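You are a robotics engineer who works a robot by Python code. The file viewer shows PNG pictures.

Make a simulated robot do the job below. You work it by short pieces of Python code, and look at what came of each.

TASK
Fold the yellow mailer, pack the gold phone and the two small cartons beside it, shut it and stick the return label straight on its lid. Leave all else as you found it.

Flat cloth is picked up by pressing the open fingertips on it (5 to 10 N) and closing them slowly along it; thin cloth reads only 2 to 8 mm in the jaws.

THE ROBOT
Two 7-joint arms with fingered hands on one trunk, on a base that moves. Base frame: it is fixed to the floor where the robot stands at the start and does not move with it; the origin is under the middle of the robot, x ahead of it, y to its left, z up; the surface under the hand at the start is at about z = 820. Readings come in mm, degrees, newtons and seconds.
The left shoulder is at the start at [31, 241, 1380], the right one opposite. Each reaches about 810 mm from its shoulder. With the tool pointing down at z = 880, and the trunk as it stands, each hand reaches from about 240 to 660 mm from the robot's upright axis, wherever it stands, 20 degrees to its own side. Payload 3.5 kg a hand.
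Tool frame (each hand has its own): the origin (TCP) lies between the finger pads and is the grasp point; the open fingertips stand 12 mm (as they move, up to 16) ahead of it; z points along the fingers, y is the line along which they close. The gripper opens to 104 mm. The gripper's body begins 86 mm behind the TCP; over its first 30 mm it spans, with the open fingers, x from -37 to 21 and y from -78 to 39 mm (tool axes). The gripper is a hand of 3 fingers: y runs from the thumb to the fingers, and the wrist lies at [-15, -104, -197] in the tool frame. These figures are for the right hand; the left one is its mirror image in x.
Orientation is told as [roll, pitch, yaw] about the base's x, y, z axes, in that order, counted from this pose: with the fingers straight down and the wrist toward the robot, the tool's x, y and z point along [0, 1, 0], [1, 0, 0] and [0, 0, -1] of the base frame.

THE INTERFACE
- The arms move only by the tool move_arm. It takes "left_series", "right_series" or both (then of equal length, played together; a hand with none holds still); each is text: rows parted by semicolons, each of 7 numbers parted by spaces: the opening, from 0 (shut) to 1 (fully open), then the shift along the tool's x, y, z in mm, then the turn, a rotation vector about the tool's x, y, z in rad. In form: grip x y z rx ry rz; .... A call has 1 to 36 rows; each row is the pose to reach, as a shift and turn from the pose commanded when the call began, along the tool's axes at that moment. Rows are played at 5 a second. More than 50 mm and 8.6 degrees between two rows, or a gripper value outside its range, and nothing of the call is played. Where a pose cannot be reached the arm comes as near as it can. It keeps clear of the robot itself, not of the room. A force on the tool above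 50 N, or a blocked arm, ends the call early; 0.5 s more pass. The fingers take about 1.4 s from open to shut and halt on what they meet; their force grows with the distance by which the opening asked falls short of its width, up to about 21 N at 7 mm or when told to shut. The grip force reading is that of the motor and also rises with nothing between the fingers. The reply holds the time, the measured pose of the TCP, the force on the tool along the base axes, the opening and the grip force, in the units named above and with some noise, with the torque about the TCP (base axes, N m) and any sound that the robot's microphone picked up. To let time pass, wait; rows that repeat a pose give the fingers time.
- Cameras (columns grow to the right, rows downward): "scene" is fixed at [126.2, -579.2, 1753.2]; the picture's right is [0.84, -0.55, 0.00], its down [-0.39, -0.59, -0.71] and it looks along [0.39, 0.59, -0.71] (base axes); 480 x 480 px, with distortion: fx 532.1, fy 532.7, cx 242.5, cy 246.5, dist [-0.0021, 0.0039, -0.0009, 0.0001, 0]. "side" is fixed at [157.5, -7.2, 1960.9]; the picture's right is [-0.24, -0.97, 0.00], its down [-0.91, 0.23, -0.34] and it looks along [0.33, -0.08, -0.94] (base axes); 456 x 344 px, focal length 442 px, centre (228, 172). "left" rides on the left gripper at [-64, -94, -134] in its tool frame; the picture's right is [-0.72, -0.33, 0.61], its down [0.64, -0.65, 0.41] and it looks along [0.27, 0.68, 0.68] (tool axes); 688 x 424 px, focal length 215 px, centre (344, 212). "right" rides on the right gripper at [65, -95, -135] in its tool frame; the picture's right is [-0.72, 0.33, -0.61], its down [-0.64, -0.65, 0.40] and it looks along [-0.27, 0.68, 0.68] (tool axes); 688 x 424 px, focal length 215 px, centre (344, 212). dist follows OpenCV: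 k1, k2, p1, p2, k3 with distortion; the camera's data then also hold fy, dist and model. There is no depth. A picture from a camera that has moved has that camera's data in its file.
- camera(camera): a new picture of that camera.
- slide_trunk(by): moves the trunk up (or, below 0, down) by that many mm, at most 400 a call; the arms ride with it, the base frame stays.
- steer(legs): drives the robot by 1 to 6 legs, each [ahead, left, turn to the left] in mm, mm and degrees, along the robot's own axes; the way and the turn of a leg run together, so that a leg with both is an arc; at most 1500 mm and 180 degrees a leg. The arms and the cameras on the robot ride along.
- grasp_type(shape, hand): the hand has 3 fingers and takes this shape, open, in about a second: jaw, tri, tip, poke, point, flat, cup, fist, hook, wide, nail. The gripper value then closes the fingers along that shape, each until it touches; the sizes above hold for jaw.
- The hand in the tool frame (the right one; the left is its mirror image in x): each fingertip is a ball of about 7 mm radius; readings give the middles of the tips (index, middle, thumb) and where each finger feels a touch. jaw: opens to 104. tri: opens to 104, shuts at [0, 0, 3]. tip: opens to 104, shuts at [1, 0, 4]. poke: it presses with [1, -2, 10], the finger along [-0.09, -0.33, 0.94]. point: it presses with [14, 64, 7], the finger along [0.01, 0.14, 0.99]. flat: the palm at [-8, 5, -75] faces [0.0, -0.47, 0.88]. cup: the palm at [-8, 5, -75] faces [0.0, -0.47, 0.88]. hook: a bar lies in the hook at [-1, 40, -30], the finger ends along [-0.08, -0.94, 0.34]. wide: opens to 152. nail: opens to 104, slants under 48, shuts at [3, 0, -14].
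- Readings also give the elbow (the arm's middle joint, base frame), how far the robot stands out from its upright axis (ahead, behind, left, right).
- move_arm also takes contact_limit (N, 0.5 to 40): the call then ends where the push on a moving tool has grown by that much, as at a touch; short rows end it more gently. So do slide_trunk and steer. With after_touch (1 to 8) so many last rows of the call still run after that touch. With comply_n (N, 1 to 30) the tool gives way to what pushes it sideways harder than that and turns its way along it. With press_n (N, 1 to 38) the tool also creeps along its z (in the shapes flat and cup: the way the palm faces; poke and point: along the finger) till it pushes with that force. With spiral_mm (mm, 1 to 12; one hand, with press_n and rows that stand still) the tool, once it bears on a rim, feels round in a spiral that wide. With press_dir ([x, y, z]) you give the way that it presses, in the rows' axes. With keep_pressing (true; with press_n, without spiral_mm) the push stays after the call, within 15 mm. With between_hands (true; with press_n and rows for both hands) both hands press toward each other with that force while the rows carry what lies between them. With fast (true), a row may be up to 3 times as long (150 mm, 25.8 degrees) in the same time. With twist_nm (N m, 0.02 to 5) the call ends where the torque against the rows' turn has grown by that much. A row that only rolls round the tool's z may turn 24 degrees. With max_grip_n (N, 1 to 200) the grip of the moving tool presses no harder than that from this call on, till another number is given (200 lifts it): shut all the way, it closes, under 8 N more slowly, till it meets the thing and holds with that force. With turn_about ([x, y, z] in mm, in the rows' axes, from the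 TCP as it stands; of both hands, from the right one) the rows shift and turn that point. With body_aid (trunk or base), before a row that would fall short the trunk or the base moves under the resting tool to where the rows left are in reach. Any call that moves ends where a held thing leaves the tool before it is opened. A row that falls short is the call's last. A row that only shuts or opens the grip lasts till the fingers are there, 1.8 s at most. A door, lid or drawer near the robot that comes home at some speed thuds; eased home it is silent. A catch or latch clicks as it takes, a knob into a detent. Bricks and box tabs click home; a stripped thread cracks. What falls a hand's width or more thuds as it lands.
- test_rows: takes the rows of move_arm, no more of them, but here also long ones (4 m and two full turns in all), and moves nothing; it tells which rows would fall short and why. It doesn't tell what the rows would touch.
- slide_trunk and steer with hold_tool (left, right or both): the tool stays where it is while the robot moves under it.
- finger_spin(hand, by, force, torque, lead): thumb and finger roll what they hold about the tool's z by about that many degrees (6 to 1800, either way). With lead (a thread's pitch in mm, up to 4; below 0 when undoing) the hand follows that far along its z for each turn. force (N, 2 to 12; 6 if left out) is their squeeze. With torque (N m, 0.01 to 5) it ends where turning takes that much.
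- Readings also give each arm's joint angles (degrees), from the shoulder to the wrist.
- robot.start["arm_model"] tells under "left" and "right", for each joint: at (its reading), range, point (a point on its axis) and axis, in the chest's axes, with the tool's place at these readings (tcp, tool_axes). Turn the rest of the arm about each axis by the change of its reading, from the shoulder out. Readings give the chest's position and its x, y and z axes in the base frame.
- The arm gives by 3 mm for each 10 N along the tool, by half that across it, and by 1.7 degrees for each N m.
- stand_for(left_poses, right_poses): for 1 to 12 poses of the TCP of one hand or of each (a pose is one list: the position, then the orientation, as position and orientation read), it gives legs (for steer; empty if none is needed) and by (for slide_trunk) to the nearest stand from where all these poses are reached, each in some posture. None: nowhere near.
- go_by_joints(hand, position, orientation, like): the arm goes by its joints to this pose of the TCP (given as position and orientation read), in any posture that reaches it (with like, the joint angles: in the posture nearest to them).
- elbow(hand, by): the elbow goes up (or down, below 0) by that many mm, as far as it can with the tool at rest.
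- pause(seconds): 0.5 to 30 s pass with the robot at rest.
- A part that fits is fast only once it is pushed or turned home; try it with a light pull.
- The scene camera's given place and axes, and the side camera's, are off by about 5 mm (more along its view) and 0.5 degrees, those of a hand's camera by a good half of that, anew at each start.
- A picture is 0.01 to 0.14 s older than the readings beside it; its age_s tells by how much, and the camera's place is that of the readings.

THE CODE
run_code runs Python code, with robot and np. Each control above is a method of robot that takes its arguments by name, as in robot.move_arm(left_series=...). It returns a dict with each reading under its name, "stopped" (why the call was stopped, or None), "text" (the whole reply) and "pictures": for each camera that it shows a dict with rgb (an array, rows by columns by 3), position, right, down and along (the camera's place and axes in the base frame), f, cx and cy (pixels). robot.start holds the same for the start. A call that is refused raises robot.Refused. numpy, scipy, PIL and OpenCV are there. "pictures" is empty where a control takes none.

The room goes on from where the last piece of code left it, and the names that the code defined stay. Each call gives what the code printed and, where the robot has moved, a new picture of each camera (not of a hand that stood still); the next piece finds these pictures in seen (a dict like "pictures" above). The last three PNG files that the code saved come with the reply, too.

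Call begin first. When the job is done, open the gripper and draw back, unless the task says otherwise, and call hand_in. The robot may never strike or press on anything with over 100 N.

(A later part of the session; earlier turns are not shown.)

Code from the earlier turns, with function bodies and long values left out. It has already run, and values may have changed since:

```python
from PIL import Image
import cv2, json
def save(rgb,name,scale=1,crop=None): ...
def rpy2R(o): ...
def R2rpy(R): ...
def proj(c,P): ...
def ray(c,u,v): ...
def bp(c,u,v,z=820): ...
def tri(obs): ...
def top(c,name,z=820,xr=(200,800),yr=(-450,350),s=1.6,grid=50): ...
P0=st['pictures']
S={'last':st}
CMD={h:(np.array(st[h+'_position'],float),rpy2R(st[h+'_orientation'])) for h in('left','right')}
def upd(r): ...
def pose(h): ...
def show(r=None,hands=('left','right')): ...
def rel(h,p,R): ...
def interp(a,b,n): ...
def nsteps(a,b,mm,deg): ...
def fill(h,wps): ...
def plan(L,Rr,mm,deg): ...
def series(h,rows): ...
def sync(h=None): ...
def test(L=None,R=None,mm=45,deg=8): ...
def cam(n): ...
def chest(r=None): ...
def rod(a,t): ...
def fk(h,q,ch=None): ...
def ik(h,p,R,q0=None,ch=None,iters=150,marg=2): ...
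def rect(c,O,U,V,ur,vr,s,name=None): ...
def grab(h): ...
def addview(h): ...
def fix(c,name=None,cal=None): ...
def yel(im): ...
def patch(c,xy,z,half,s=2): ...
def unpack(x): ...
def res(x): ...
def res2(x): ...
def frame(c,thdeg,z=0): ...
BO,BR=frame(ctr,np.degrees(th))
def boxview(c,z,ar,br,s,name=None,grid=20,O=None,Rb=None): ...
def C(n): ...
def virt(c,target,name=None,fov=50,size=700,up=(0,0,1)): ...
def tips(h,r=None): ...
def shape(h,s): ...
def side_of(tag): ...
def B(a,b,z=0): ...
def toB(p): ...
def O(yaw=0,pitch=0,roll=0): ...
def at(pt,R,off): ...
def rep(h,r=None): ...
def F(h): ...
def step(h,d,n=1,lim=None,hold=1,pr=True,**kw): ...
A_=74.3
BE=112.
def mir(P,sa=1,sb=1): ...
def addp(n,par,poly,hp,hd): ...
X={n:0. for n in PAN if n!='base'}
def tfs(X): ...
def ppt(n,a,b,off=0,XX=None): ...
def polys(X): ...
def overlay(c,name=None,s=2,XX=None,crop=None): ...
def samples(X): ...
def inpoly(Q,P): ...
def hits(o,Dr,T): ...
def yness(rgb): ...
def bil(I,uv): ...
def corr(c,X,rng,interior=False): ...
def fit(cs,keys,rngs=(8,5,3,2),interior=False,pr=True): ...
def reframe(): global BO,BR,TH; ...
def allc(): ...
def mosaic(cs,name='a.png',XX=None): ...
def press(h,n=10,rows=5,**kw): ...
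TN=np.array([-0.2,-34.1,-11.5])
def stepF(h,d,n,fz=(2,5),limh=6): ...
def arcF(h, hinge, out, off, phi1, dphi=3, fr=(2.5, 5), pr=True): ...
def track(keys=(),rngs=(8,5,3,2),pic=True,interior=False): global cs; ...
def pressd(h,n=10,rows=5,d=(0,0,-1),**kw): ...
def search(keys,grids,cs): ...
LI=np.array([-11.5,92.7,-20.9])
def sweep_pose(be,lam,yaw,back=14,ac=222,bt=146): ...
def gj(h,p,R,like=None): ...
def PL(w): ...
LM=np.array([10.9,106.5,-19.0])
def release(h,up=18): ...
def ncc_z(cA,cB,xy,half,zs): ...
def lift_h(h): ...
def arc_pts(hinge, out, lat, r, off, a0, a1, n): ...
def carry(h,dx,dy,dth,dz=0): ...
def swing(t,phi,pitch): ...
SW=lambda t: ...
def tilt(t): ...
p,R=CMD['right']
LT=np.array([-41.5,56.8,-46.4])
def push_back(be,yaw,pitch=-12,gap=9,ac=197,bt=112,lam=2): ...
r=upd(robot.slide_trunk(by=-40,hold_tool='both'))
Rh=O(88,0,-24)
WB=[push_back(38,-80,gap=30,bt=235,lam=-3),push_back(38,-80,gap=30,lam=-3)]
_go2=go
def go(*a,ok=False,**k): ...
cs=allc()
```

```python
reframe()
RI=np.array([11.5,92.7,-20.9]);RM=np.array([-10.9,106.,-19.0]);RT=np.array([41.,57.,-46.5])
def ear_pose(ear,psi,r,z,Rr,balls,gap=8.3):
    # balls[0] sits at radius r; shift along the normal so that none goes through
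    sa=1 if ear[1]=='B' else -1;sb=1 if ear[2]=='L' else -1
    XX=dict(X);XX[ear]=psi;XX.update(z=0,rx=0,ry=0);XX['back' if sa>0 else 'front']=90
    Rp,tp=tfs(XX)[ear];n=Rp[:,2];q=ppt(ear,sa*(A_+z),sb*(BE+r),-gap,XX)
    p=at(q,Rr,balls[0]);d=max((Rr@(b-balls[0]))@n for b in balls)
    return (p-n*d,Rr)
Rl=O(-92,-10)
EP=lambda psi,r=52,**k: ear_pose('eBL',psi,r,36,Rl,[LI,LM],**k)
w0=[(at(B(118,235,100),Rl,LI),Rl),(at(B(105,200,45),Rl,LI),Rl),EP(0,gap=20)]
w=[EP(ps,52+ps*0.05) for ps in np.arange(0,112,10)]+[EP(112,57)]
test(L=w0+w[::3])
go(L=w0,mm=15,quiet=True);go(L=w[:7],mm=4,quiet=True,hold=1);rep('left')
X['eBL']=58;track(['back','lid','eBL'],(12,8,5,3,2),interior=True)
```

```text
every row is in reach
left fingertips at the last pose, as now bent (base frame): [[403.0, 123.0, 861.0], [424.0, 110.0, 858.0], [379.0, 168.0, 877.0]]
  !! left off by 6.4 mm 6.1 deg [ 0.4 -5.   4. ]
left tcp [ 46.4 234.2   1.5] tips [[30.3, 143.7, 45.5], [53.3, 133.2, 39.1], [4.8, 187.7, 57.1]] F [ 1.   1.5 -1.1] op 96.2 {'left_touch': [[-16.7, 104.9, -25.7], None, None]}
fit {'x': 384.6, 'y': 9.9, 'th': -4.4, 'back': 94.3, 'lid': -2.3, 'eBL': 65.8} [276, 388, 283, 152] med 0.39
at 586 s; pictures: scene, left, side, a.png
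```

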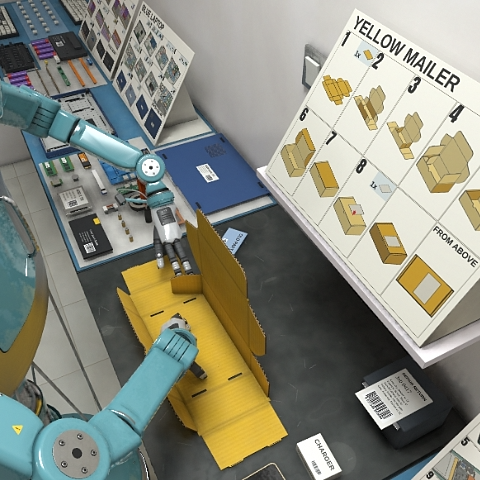

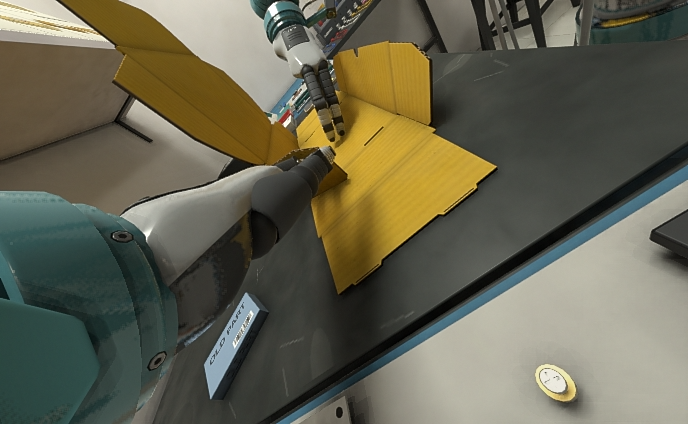

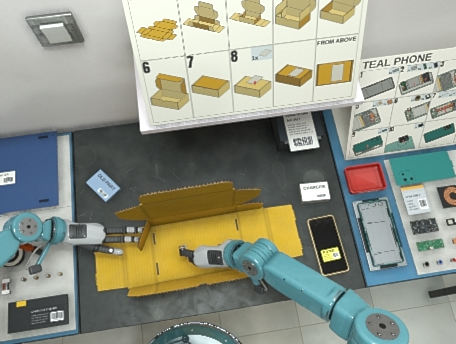

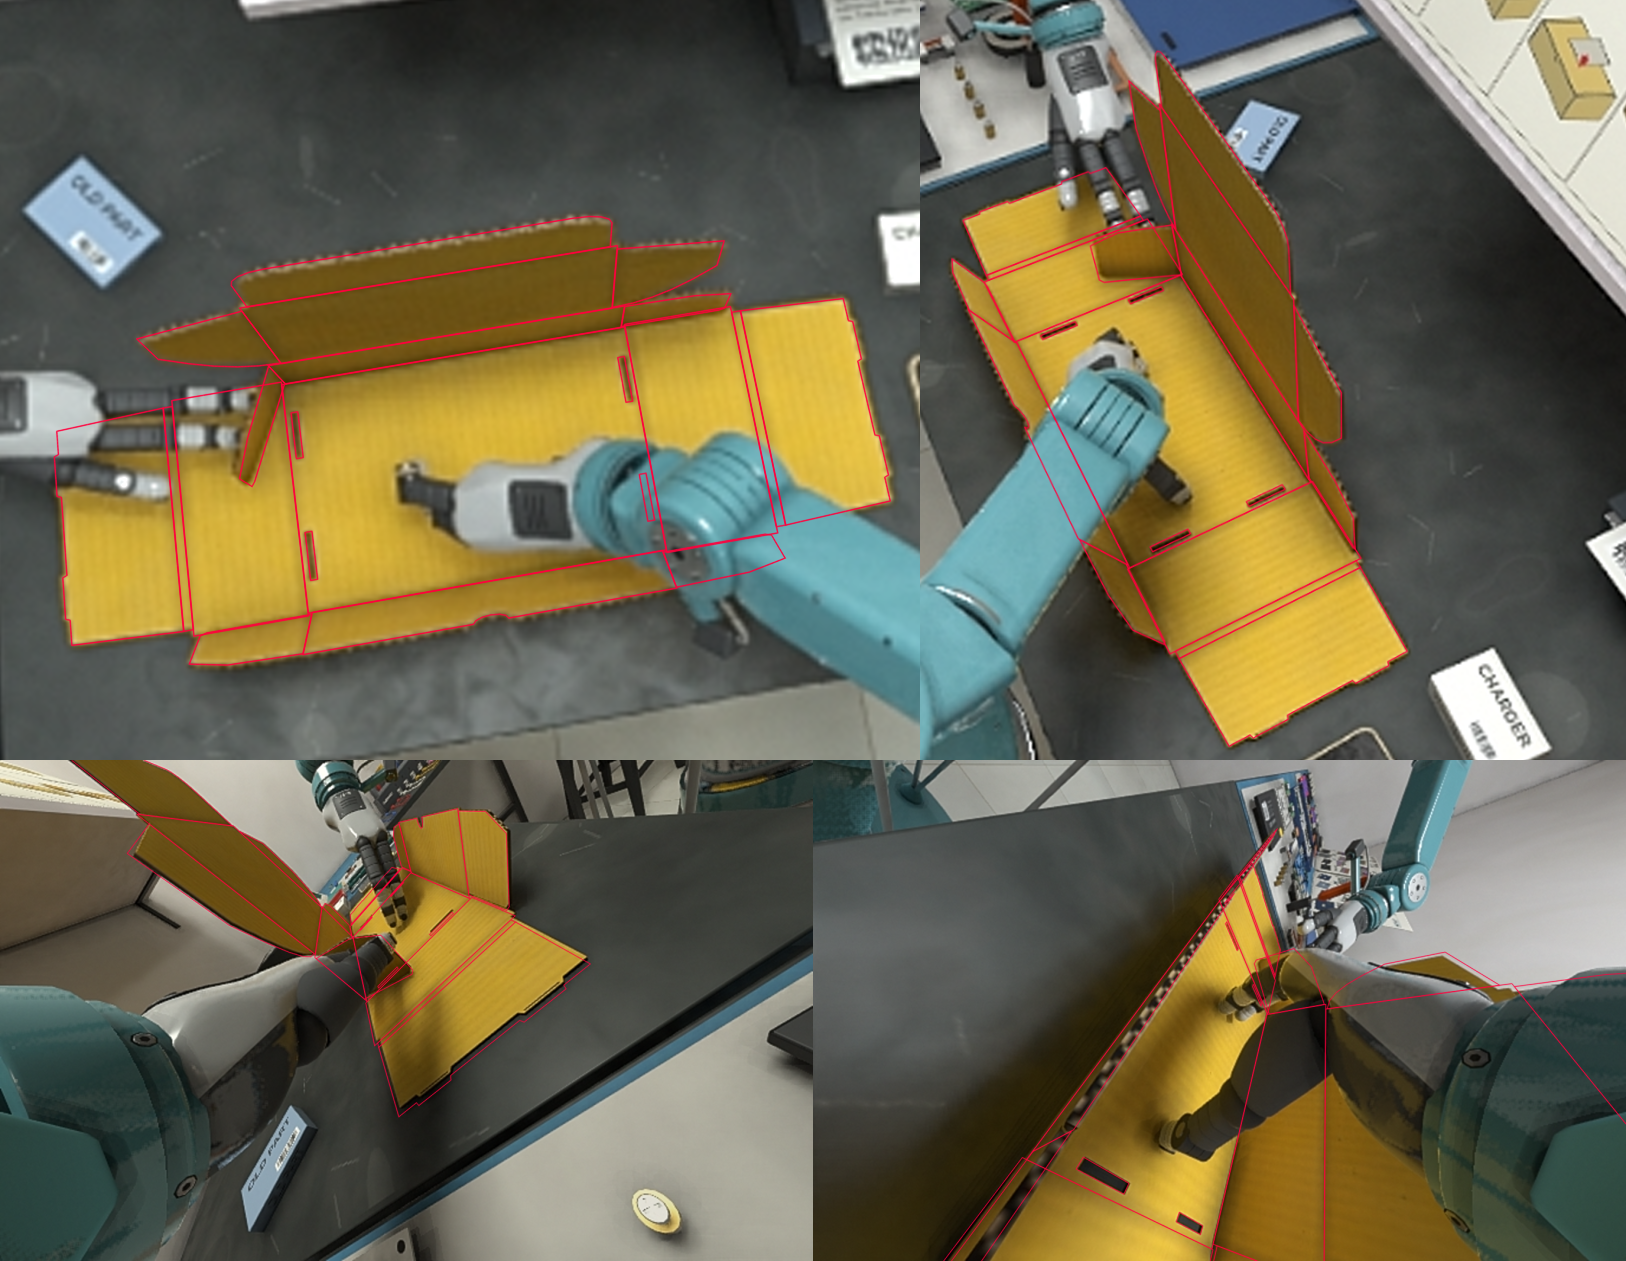

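```python
sc=fix(P0['scene'],'scene');sd=fix(P0['side'],'side')
SDt,e=tri([(sc,352/2.5,437/2.5),(sd,42/3,724/3)]);print('top',SDt,e)
SDb,e=tri([(sc,371/2.5,552/2.5),(sd,122/3,755/3)]);print('bottom',SDb,e)
r=S['last'];print(r['text'])
p,R=pose('left');print('wrist',p+R@[15,-104,-197],'cam',p+R@[-64,-94,-134],R2rpy(R),R2rpy(CMD['left'][1]))
save(cs[1]['rgb'],'a.png',5,(90,120,250,280))
```

```text
top [468.9 406.4 969.7] [0.5268789667983366, 0.5268789667983776]
bottom [469.3 403.9 823.2] [1.1043645245472853, 1.1043645245471698]
time_s: 583.0
left_position: [449.1, 240.0, 822.0]
left_orientation: [0.3, -10.0, -96.4]
left_contact_force: [1.1, 1.4, -1.1]
left_ft_torque: [0.0, 0.02, 0.03]
left_opening: 96.2
left_finger_force: 0.0
left_shape: flat
left_fingertips: [[-12.9, 97.3, -27.6], [10.4, 105.7, -19.5], [-39.8, 56.8, -46.7]]
left_touch: [[-16.7, 104.9, -25.7], -, -]
left_joint angles: [2.6, 54.8, -28.5, 88.1, 104.7, -45.1, -83.1]
left_elbow: [293.9, 533.7, 1129.1]
right_position: [367.0, -15.2, 834.0]
right_orientation: [-24.7, -1.4, 83.4]
right_contact_force: [-0.9, 4.0, 16.2]
right_still pressing with: 16
right_ft_torque: [0.43, 0.03, 0.02]
right_opening: 89.3
right_finger_force: 0.2
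right_shape: jaw
right_fingertips: [[5.7, 53.0, 4.5], [-11.4, 58.7, 3.2], [2.4, -56.2, 1.3]]
right_touch: [[9.8, 58.7, 10.7], -, [5.9, -61.2, 7.5]]
right_joint angles: [55.8, 19.8, -96.0, 81.1, 80.1, -26.4, -68.9]
right_elbow: [80.2, -260.0, 1132.8]
left joints allow a turn about the tool's z of: [150.0, -20.0]
the left forearm leant on something, up to 16 N
trunk travel left (down, up): [-411.0, 343.0]
robot x, y, heading: [0.5, 150.6, -29.8]
stands out: [434.0, 240.0, 551.0, 382.0]
chest position: [16.4, 139.4, 1317.0]
chest axes: [[0.867, -0.4953, -0.055], [0.4961, 0.8683, 0.0], [0.0478, -0.0273, 0.9985]]
wrist [478.2 374.2 998. ] cam [397.7 362.3 937.3] [  0.3 -10.  -96.4] [  0.  -10.  -96.5]
at 586 s; pictures: a.png
```

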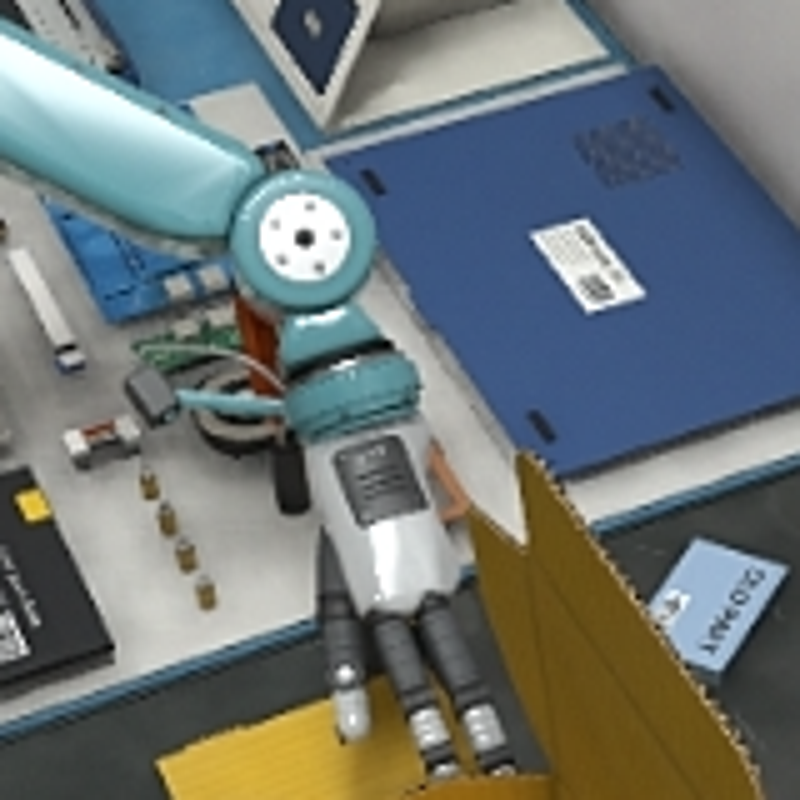

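```python
Rl=O(-92,5)
p,R=CMD['left'];tip=p+R@LI
r=go(L=[(at(tip+BR@[0,3,0],Rl,LI),Rl)],mm=5,deg=2,hold=1);print([l for l in r['text'].split('\n') if 'leant' in l])
p,R=pose('left');print('wrist',p+R@[15,-104,-197])
c=C('scene');a=cv2.resize(c['rgb'][150:250,110:190],None,fx=6,fy=6,interpolation=cv2.INTER_CUBIC);b=cv2.resize(P0['scene']['rgb'][150:250,110:190],None,fx=6,fy=6,interpolation=cv2.INTER_CUBIC)
Image.fromarray(np.hstack([b,a])).save('a.png')
```

```text
t 590.0 stopped None
  left [449.4, 249.8, 844.1] [0.0, 4.8, -96.2] F [0.3, 0.1, -0.4] op 0.0 gf 0.0
  >> ['the left forearm leant on something, up to 14 N']
['the left forearm leant on something, up to 14 N']
wrist [ 473.7  334.8 1049.1]
at 591 s; pictures: scene, left, side, a.png
```

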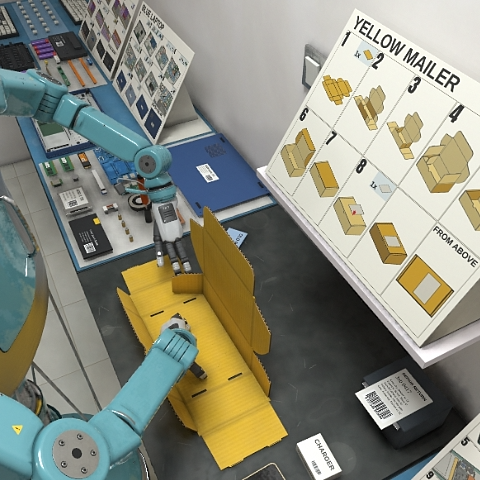

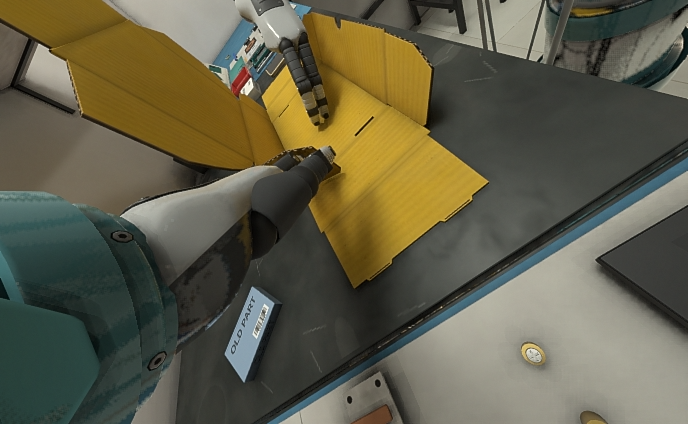

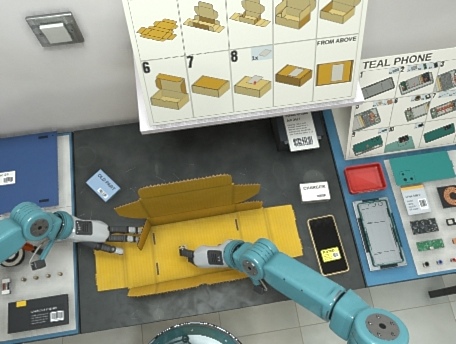

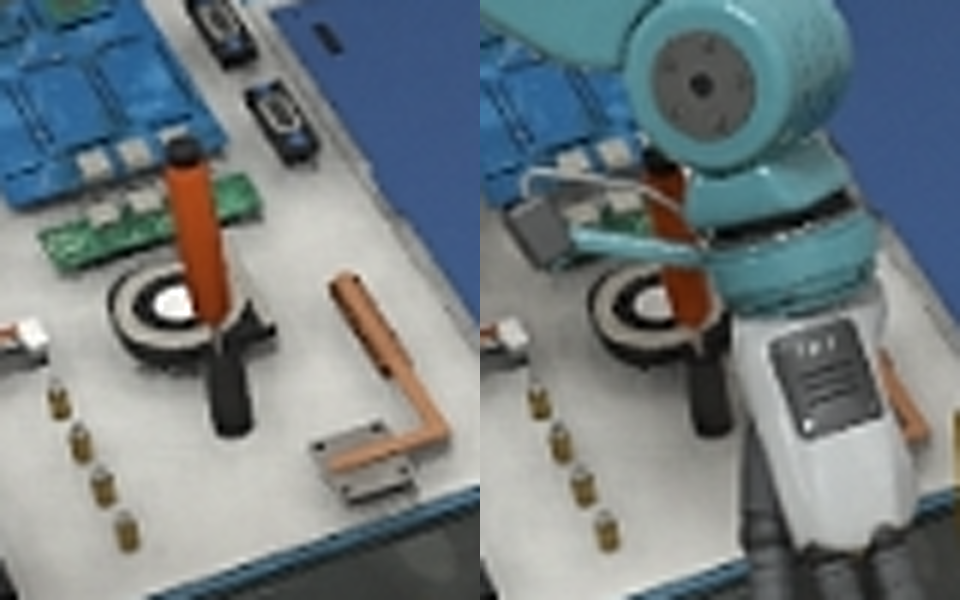

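```python
bl=bp(sd,1040/3,478/3,822);dd=ray(sd,1082/3,178/3);nb=np.array([-0.84,0.075,0.54]);tl=sd['position']+dd*((bl-sd['position'])@nb)/(dd@nb);print(bl,tl)
TR=frame((0,0),-5.3)[1]
def boxd(P,lo,hi):
    Q=P@TR;lo=np.array(lo,float);hi=np.array(hi,float);return np.linalg.norm(np.maximum(0,np.maximum(lo-Q,Q-hi)),axis=1)
sh=np.array([574.3,68.6,1158])@TR;blT=bl@TR;tlT=tl@TR;print(sh,blT,tlT)
prn=np.array([588,-258,820])@TR
def obst(P):
    Q=P@TR;d={}
    d['driver']=np.linalg.norm(P-np.c_[np.full(len(P),469),np.full(len(P),405),np.clip(P[:,2],820,962)],axis=1)-11
    d['shelf']=boxd(P,[sh[0],sh[1]-465,1135],[800,sh[1],1175])
    d['board']=np.where((Q[:,1]<sh[1]+20)&(Q[:,1]>sh[1]-480)&(Q[:,2]>1170)&(Q[:,2]<1480),(sh[0]+(Q[:,2]-1170)*0.63-Q[:,0])*0.85,999)
    sl=(tlT[0]-blT[0])/(tlT[2]-blT[2])
    d['teal']=np.hypot(np.hypot(np.maximum(0,(blT[0]+(np.minimum(Q[:,2],tlT[2])-822)*sl-Q[:,0])*0.85),np.maximum(0,Q[:,1]-blT[1])),np.maximum(0,Q[:,2]-tlT[2]))
    d['printer']=boxd(P,[prn[0],prn[1]-130,820],[780,prn[1],895])
    d['wall']=765-Q[:,0]
    return d
def spheres(h,p,R,q=None):
    m=1 if h=='right' else -1;T=lambda v:p+R@(np.array(v,float)*[m,1,1])
    Sx=[(T([-15,-104,-197]),50,'wrist'),(T([-15,-80,-165]),42,'cuff'),(T([-12,-55,-133]),42,'cuff'),(T([65,-95,-135]),26,'cam'),(T([35,-85,-150]),22,'cam'),(T([-3,-20,-105]),30,'palm'),(T([-3,20,-85]),27,'palm')]
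    if q is not None:
        pts=fk(h,q)[2]
        Sx+=[(pts[3]+(pts[5]-pts[3])*t,48,'fore') for t in np.linspace(0,0.85,7)]+[(pts[1]+(pts[3]-pts[1])*t,58,'upper') for t in(0.6,1.0)]
    return Sx
def clear(h,rows,useq=True):
    q=None;worst=(999,)
    for i,(p,R,g) in enumerate(rows):
        if useq: q=ik(h,p,R,q,iters=25)[0]
        Sx=spheres(h,p,R,q);P=np.array([s[0] for s in Sx]);rad=np.array([s[1] for s in Sx]);D=obst(P)
        D['table']=np.where((P@TR)[:,0]>195-rad,P[:,2]-835,999)
        for k,v in D.items():
            j=np.argmin(v-rad)
            if v[j]-rad[j]<worst[0]: worst=(round(float(v[j]-rad[j]),1),k,Sx[j][2],i)
    return worst
def thin(rows):
    out=[rows[0]]
    for r in rows[1:]:
        if nsteps(out[-1],r,20,6)>1: out.append(r)
    return out+[rows[-1]]
def go(L=None,R=None,ok=False,minc=6,**k):
    rows=plan(L,R,15,5)
    for h in rows:
        w=clear(h,thin(rows[h]))
        if w[0]<minc: raise RuntimeError('clearance %s %s'%(h,w))
    r=_go2(L=L,R=R,**k)
    for l in r['text'].split('\n'):
        if 'leant' in l or 'sound' in l or 'heard' in l or 'click' in l or 'thud' in l: print('  **',l)
    if r['short'] and not ok: raise RuntimeError('fell short')
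    return r
_test=test
def test(L=None,R=None):
    rows=plan(L,R,20,6)
    for h in rows: print(h,'clearance',clear(h,thin(rows[h])))
    rows=plan(L,R,1e4,170)
    r=robot.test_rows(**{h+'_series':series(h,rows[h]) for h in rows});print([l for l in r['text'].split('\n') if 'fingertips' not in l])
EP=lambda psi,r=52,**k: ear_pose('eBL',psi,r,36,Rl,[LI,LM],**k)
w=[EP(ps,52+ps*0.05) for ps in np.arange(70,111,10)]
test(L=w)
go(L=w,mm=4,quiet=True,hold=1);rep('left')
X['eBL']=112;track(['back','lid','eBL'],(12,8,5,3,2),interior=True)
```

```text
[ 519.7 -445.4  822. ] [ 675.8 -469.7 1068.2]
[ 565.5  121.4 1158. ] [ 558.6 -395.5  822. ] [ 716.3 -405.3 1068.2]
left clearance (55.8, 'driver', 'wrist', 0)
['every row is in reach']
left tcp [ 23.1 211.9  23.7] tips [[8.7, 114.5, 40.6], [30.3, 103.8, 36.0], [-18.5, 152.7, 65.5]] F [-0.6  1.3  0.9] op 96.1 {'left_touch': [None, [13.9, 114.7, -18.8], None]}
fit {'x': 384.6, 'y': 9.3, 'th': -4.4, 'back': 87.3, 'lid': -2.3, 'eBL': 113.0} [301, 416, 259, 157] med 0.33
at 599 s; pictures: scene, left, side, a.png
```

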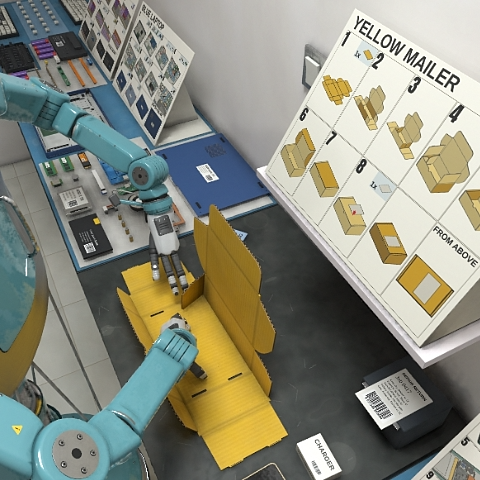

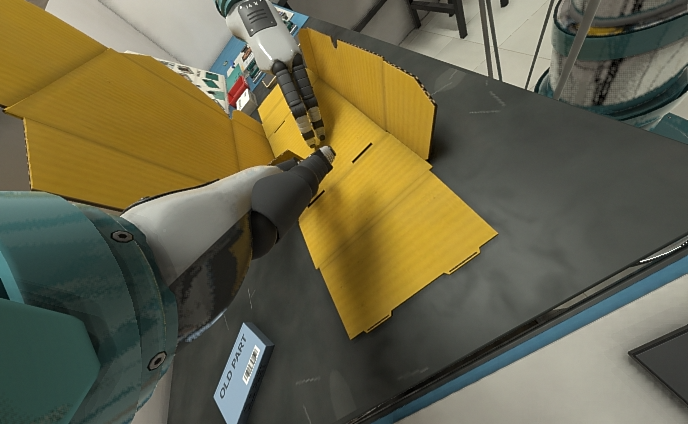

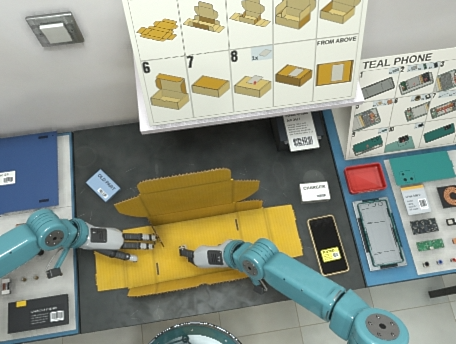

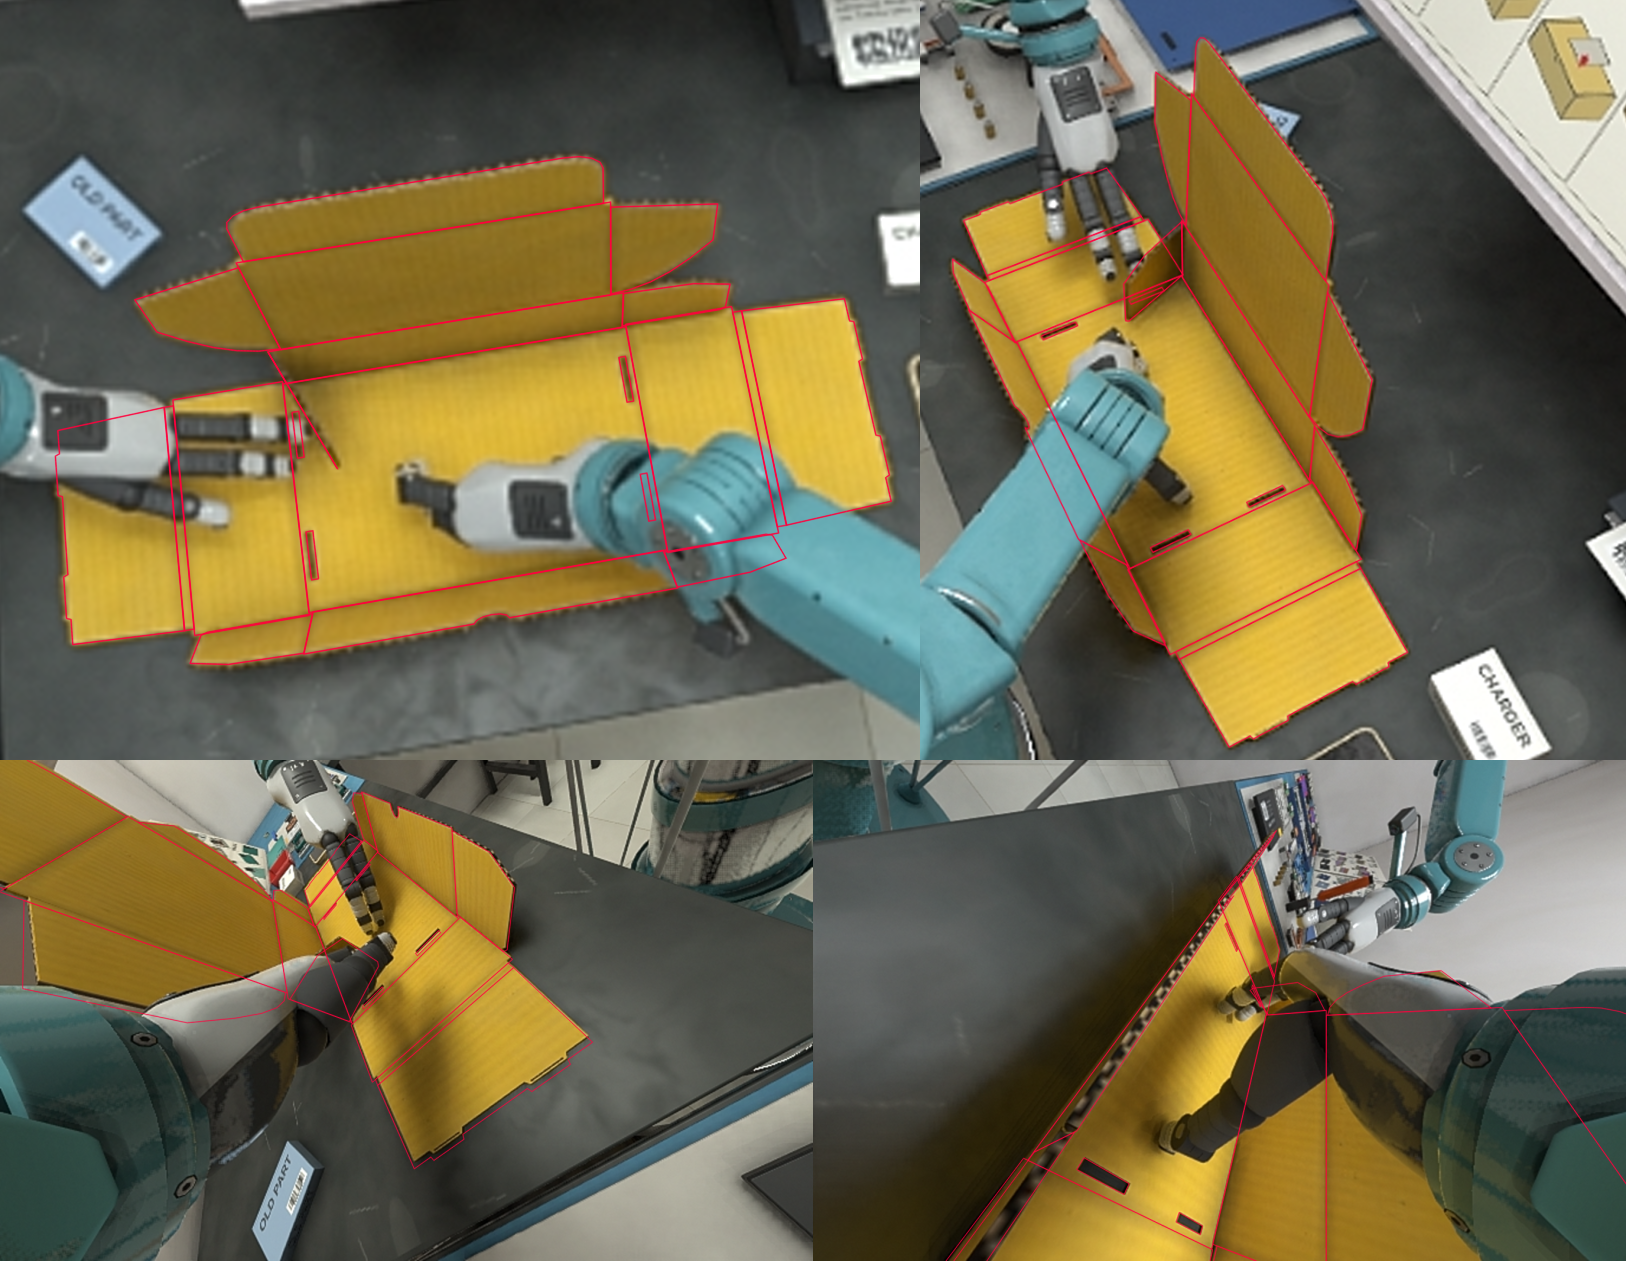

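```python
p=CMD['left'][0]
go(L=[(p+BR@[0,35,0],),(p+BR@[-15,50,20],),(p+BR@[-25,50,75],)],mm=8,quiet=True,hold=1)
X['eBL']=88;track(['back','lid','eBL','front','tuck','dustL'],(12,8,5,3,2),interior=True)
```

```text
fit {'x': 384.0, 'y': 9.1, 'th': -4.4, 'back': 84.3, 'lid': -1.3, 'eBL': 84.4, 'front': 63.5, 'tuck': -1.5, 'dustL': -0.5} [318, 442, 317, 158] med 0.36
at 608 s; pictures: scene, left, side, a.png
```

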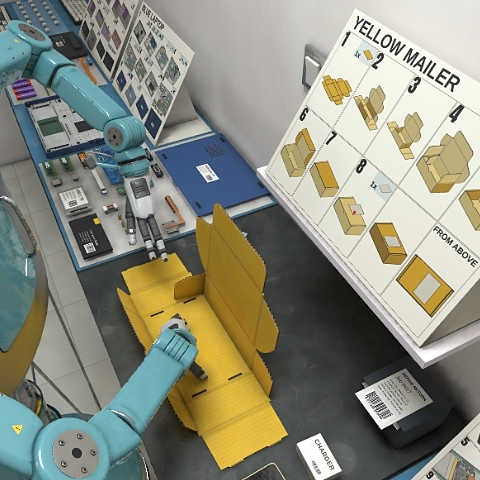

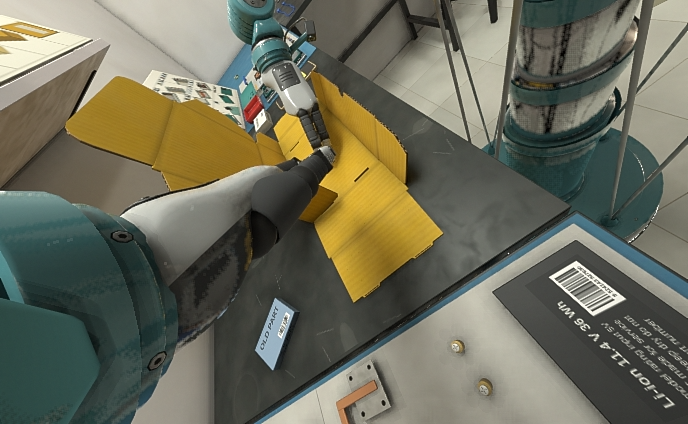

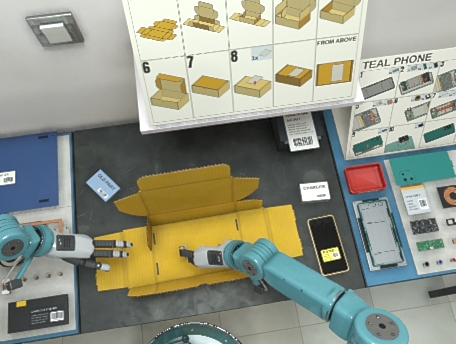

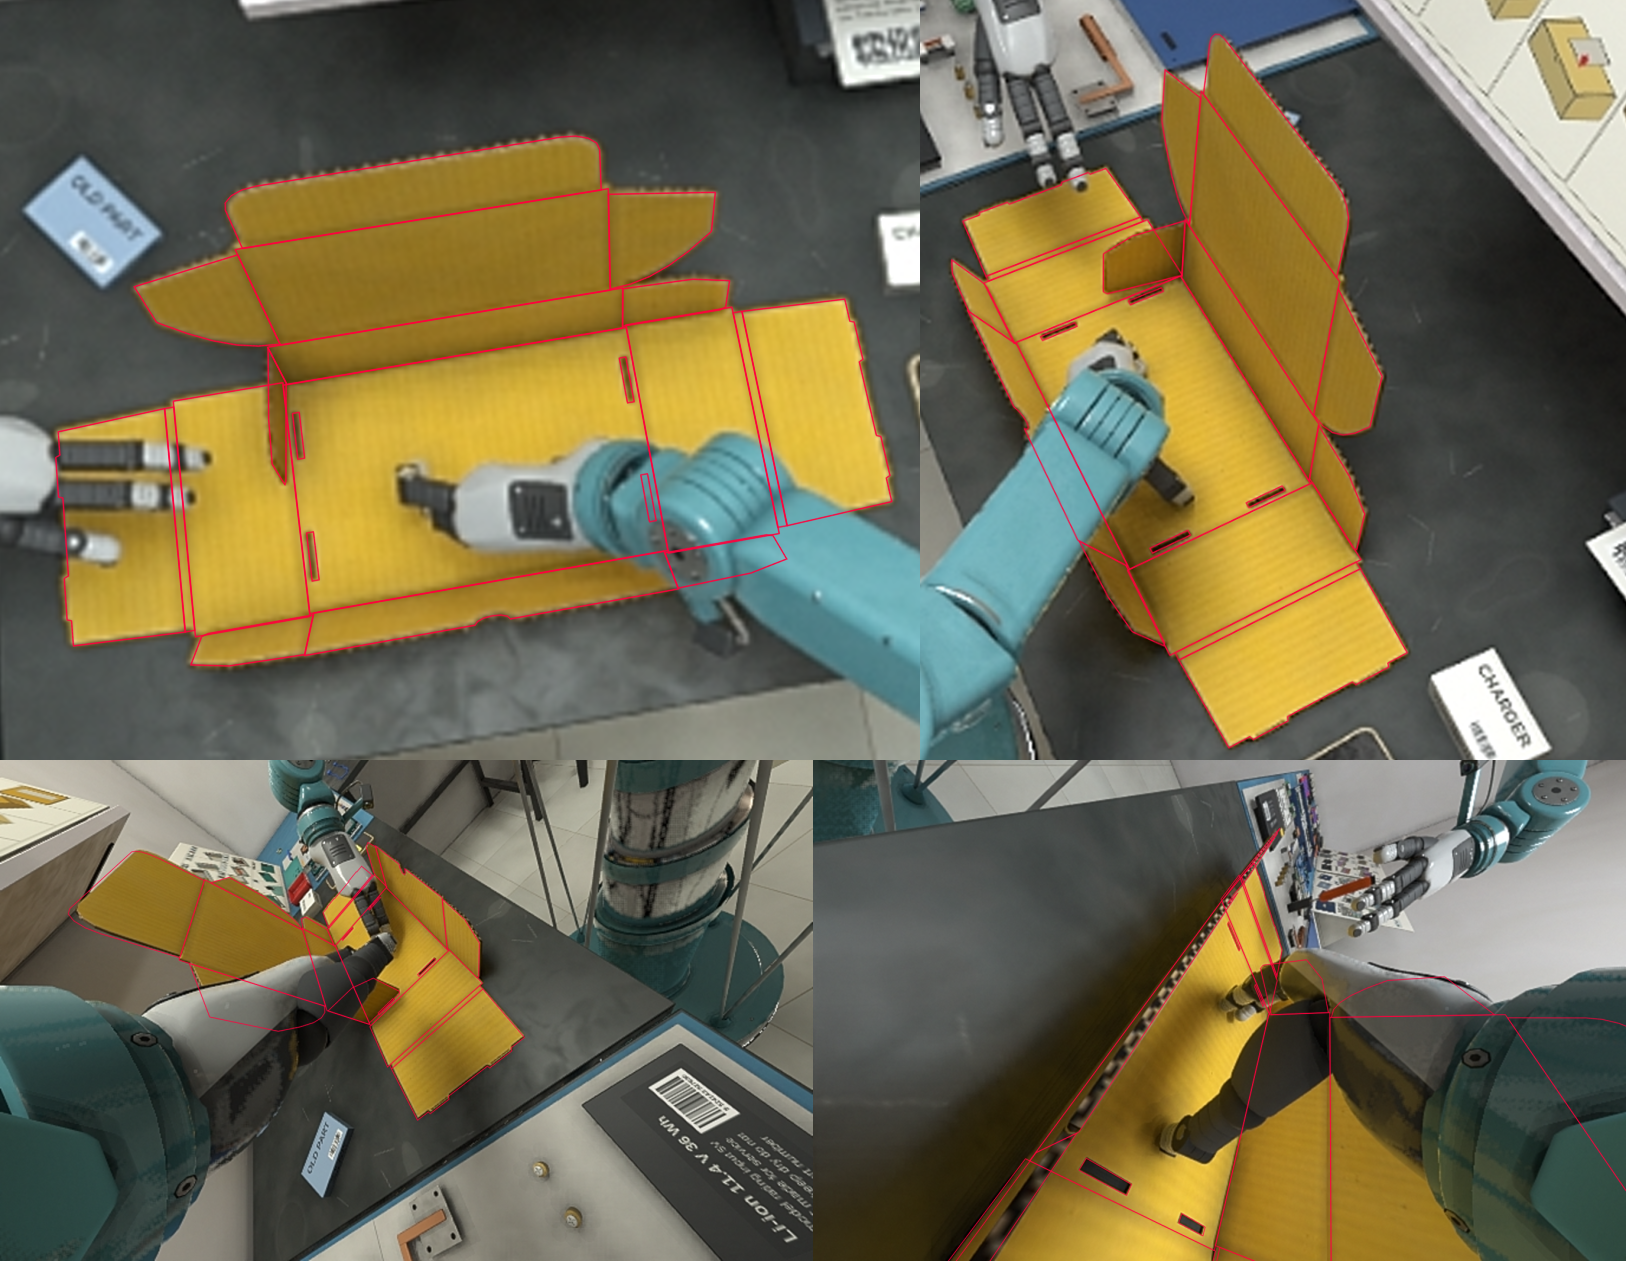

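```python
reframe()
release('right',25)
go(R=[(B(-25,-50,110),O(75,0,-12)),(B(-110,-70,130),O(20,-4))],quiet=True)
shape('right','nail');shape('left','jaw')
Rh=O(-85);Rn=O(5,-4)
go(L=[(B(0,130,125),Rh,0.75),(B(15,48,105),Rh),(B(15,48,18),Rh)],R=[(at(B(-125,-62,95),Rn,TN),Rn,0.5),(at(B(-125,-62,85),Rn,TN),Rn),(at(B(-122,-62,52),Rn,TN),Rn)],mm=20,quiet=True,hold=1)
press('left',16,8)
track(['back','lid','eBL','front'],pic=False,interior=True);reframe()
w=[(at(q,Rn,TN),Rn) for q in arc_pts(B(-A_,0,1),-BR[:,0],BR[:,1]*-62,60,8,62,122,9)]
go(R=w,mm=4,quiet=True,hold=1);rep('right');rep('left')
X['front']=120;track(['back','lid','eBL','front','z','ry'],interior=True)
```

```text
!! left off by 3.4 mm 0.4 deg [-2.2 -2.3 -1.3]
left tcp [13.8 44.4 14. ] tips [[12.2, -2.2, 10.2], [27.9, 1.6, 10.3], [9.8, 91.5, 10.5]] F [-2.   4.4 16.3] op 77.5 {'left_mean force': [-0.94, 2.41, 14.29], 'left_touch': [None, [8.8, 43.8, 12.4], [-4.2, -52.9, 11.0]]}
fit {'x': 384.1, 'y': 7.9, 'th': -4.4, 'back': 84.5, 'lid': -1.4, 'eBL': 85.0, 'front': 63.8} [288, 411, 171, 131] med 0.38
right tcp [-16.8 -58.6  47. ] tips [[15.9, -55.7, 59.5], [-23.7, -67.9, 93.8], [-51.5, -60.7, 56.5]] F [-4.3 -1.7  0.8] op 51.1 {'right_touch': [None, None, [-2.4, -29.8, -3.8]]}
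left tcp [14.4 45.5 13.6] tips [[13.7, 1.0, 8.3], [28.9, 0.8, 11.2], [10.8, 88.0, 10.9]] F [ 1.8 -0.7 16.5] op 76.4 {'left_touch': [[-8.6, 47.6, 12.2], [8.3, 46.7, 12.5], [-3.6, -48.2, 10.7]]}
fit {'x': 385.4, 'y': 7.5, 'th': -2.7, 'back': 81.1, 'lid': 0.7, 'eBL': 85.4, 'front': 121.5, 'z': -1.1, 'ry': -1.1} [355, 407, 204, 195] med 0.44
at 627 s; pictures: scene, right, left, side, a.png
```

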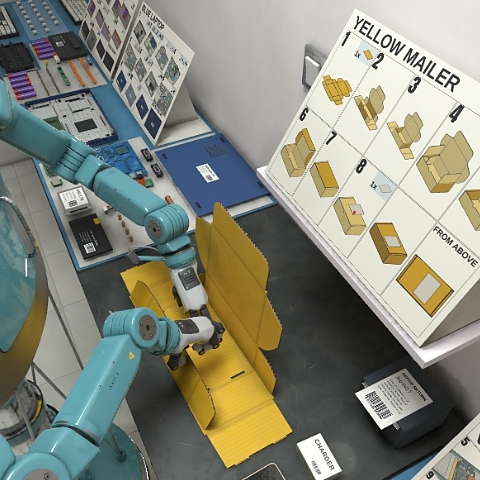

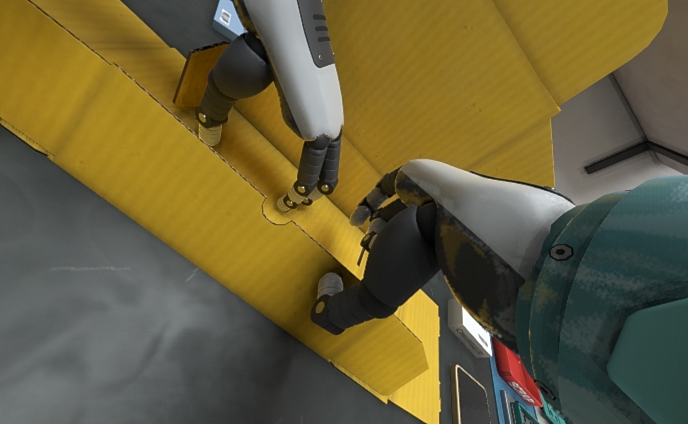

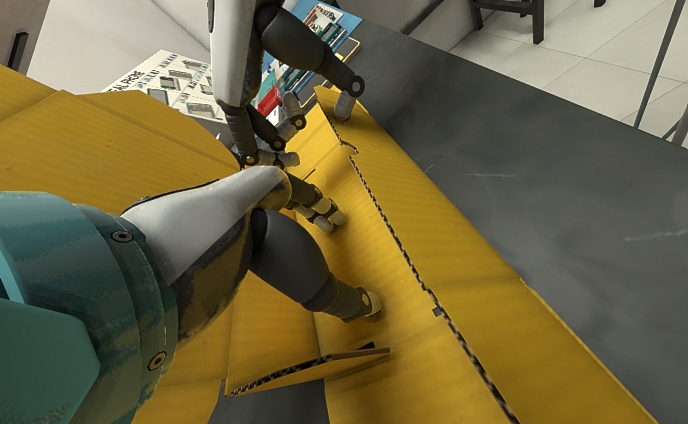

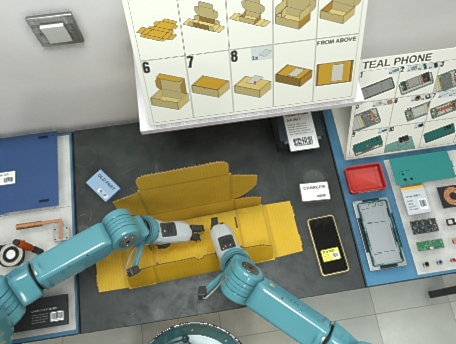

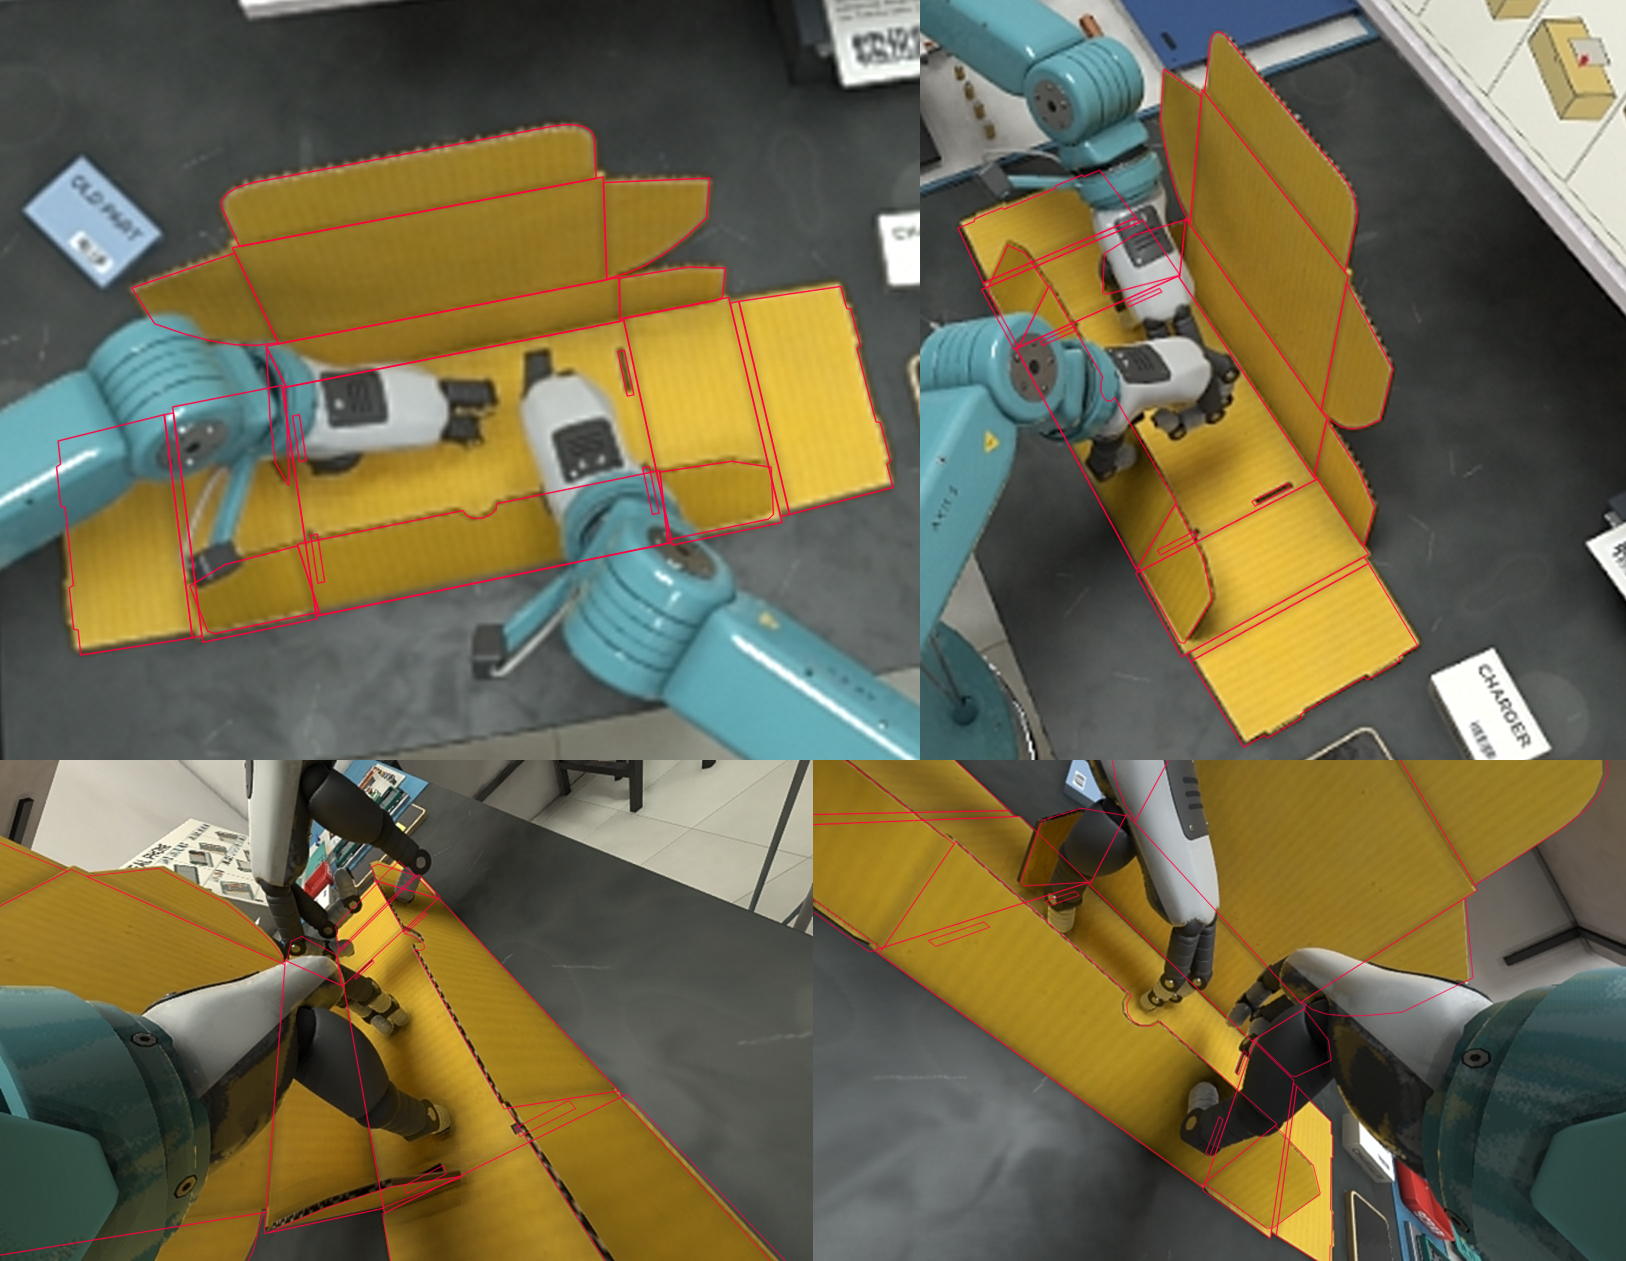

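```python
upd(robot.pause(seconds=4));print(F('right'))
p=CMD['right'][0]
go(R=[(p+BR@[-20,0,6],),(p+BR@[-46,0,8],),(p+BR@[-50,0,50],)],mm=6,quiet=True,hold=1)
X.update(front=93,z=0,ry=0);track(['back','lid','eBL','front'],(12,8,5,3,2),interior=True)
```

```text
[-2.7 -1.1  0.4]
fit {'x': 387.0, 'y': 6.5, 'th': -2.7, 'back': 84.0, 'lid': -1.2, 'eBL': 84.7, 'front': 89.2} [394, 473, 175, 195] med 0.47
at 635 s; pictures: scene, right, side, a.png
```

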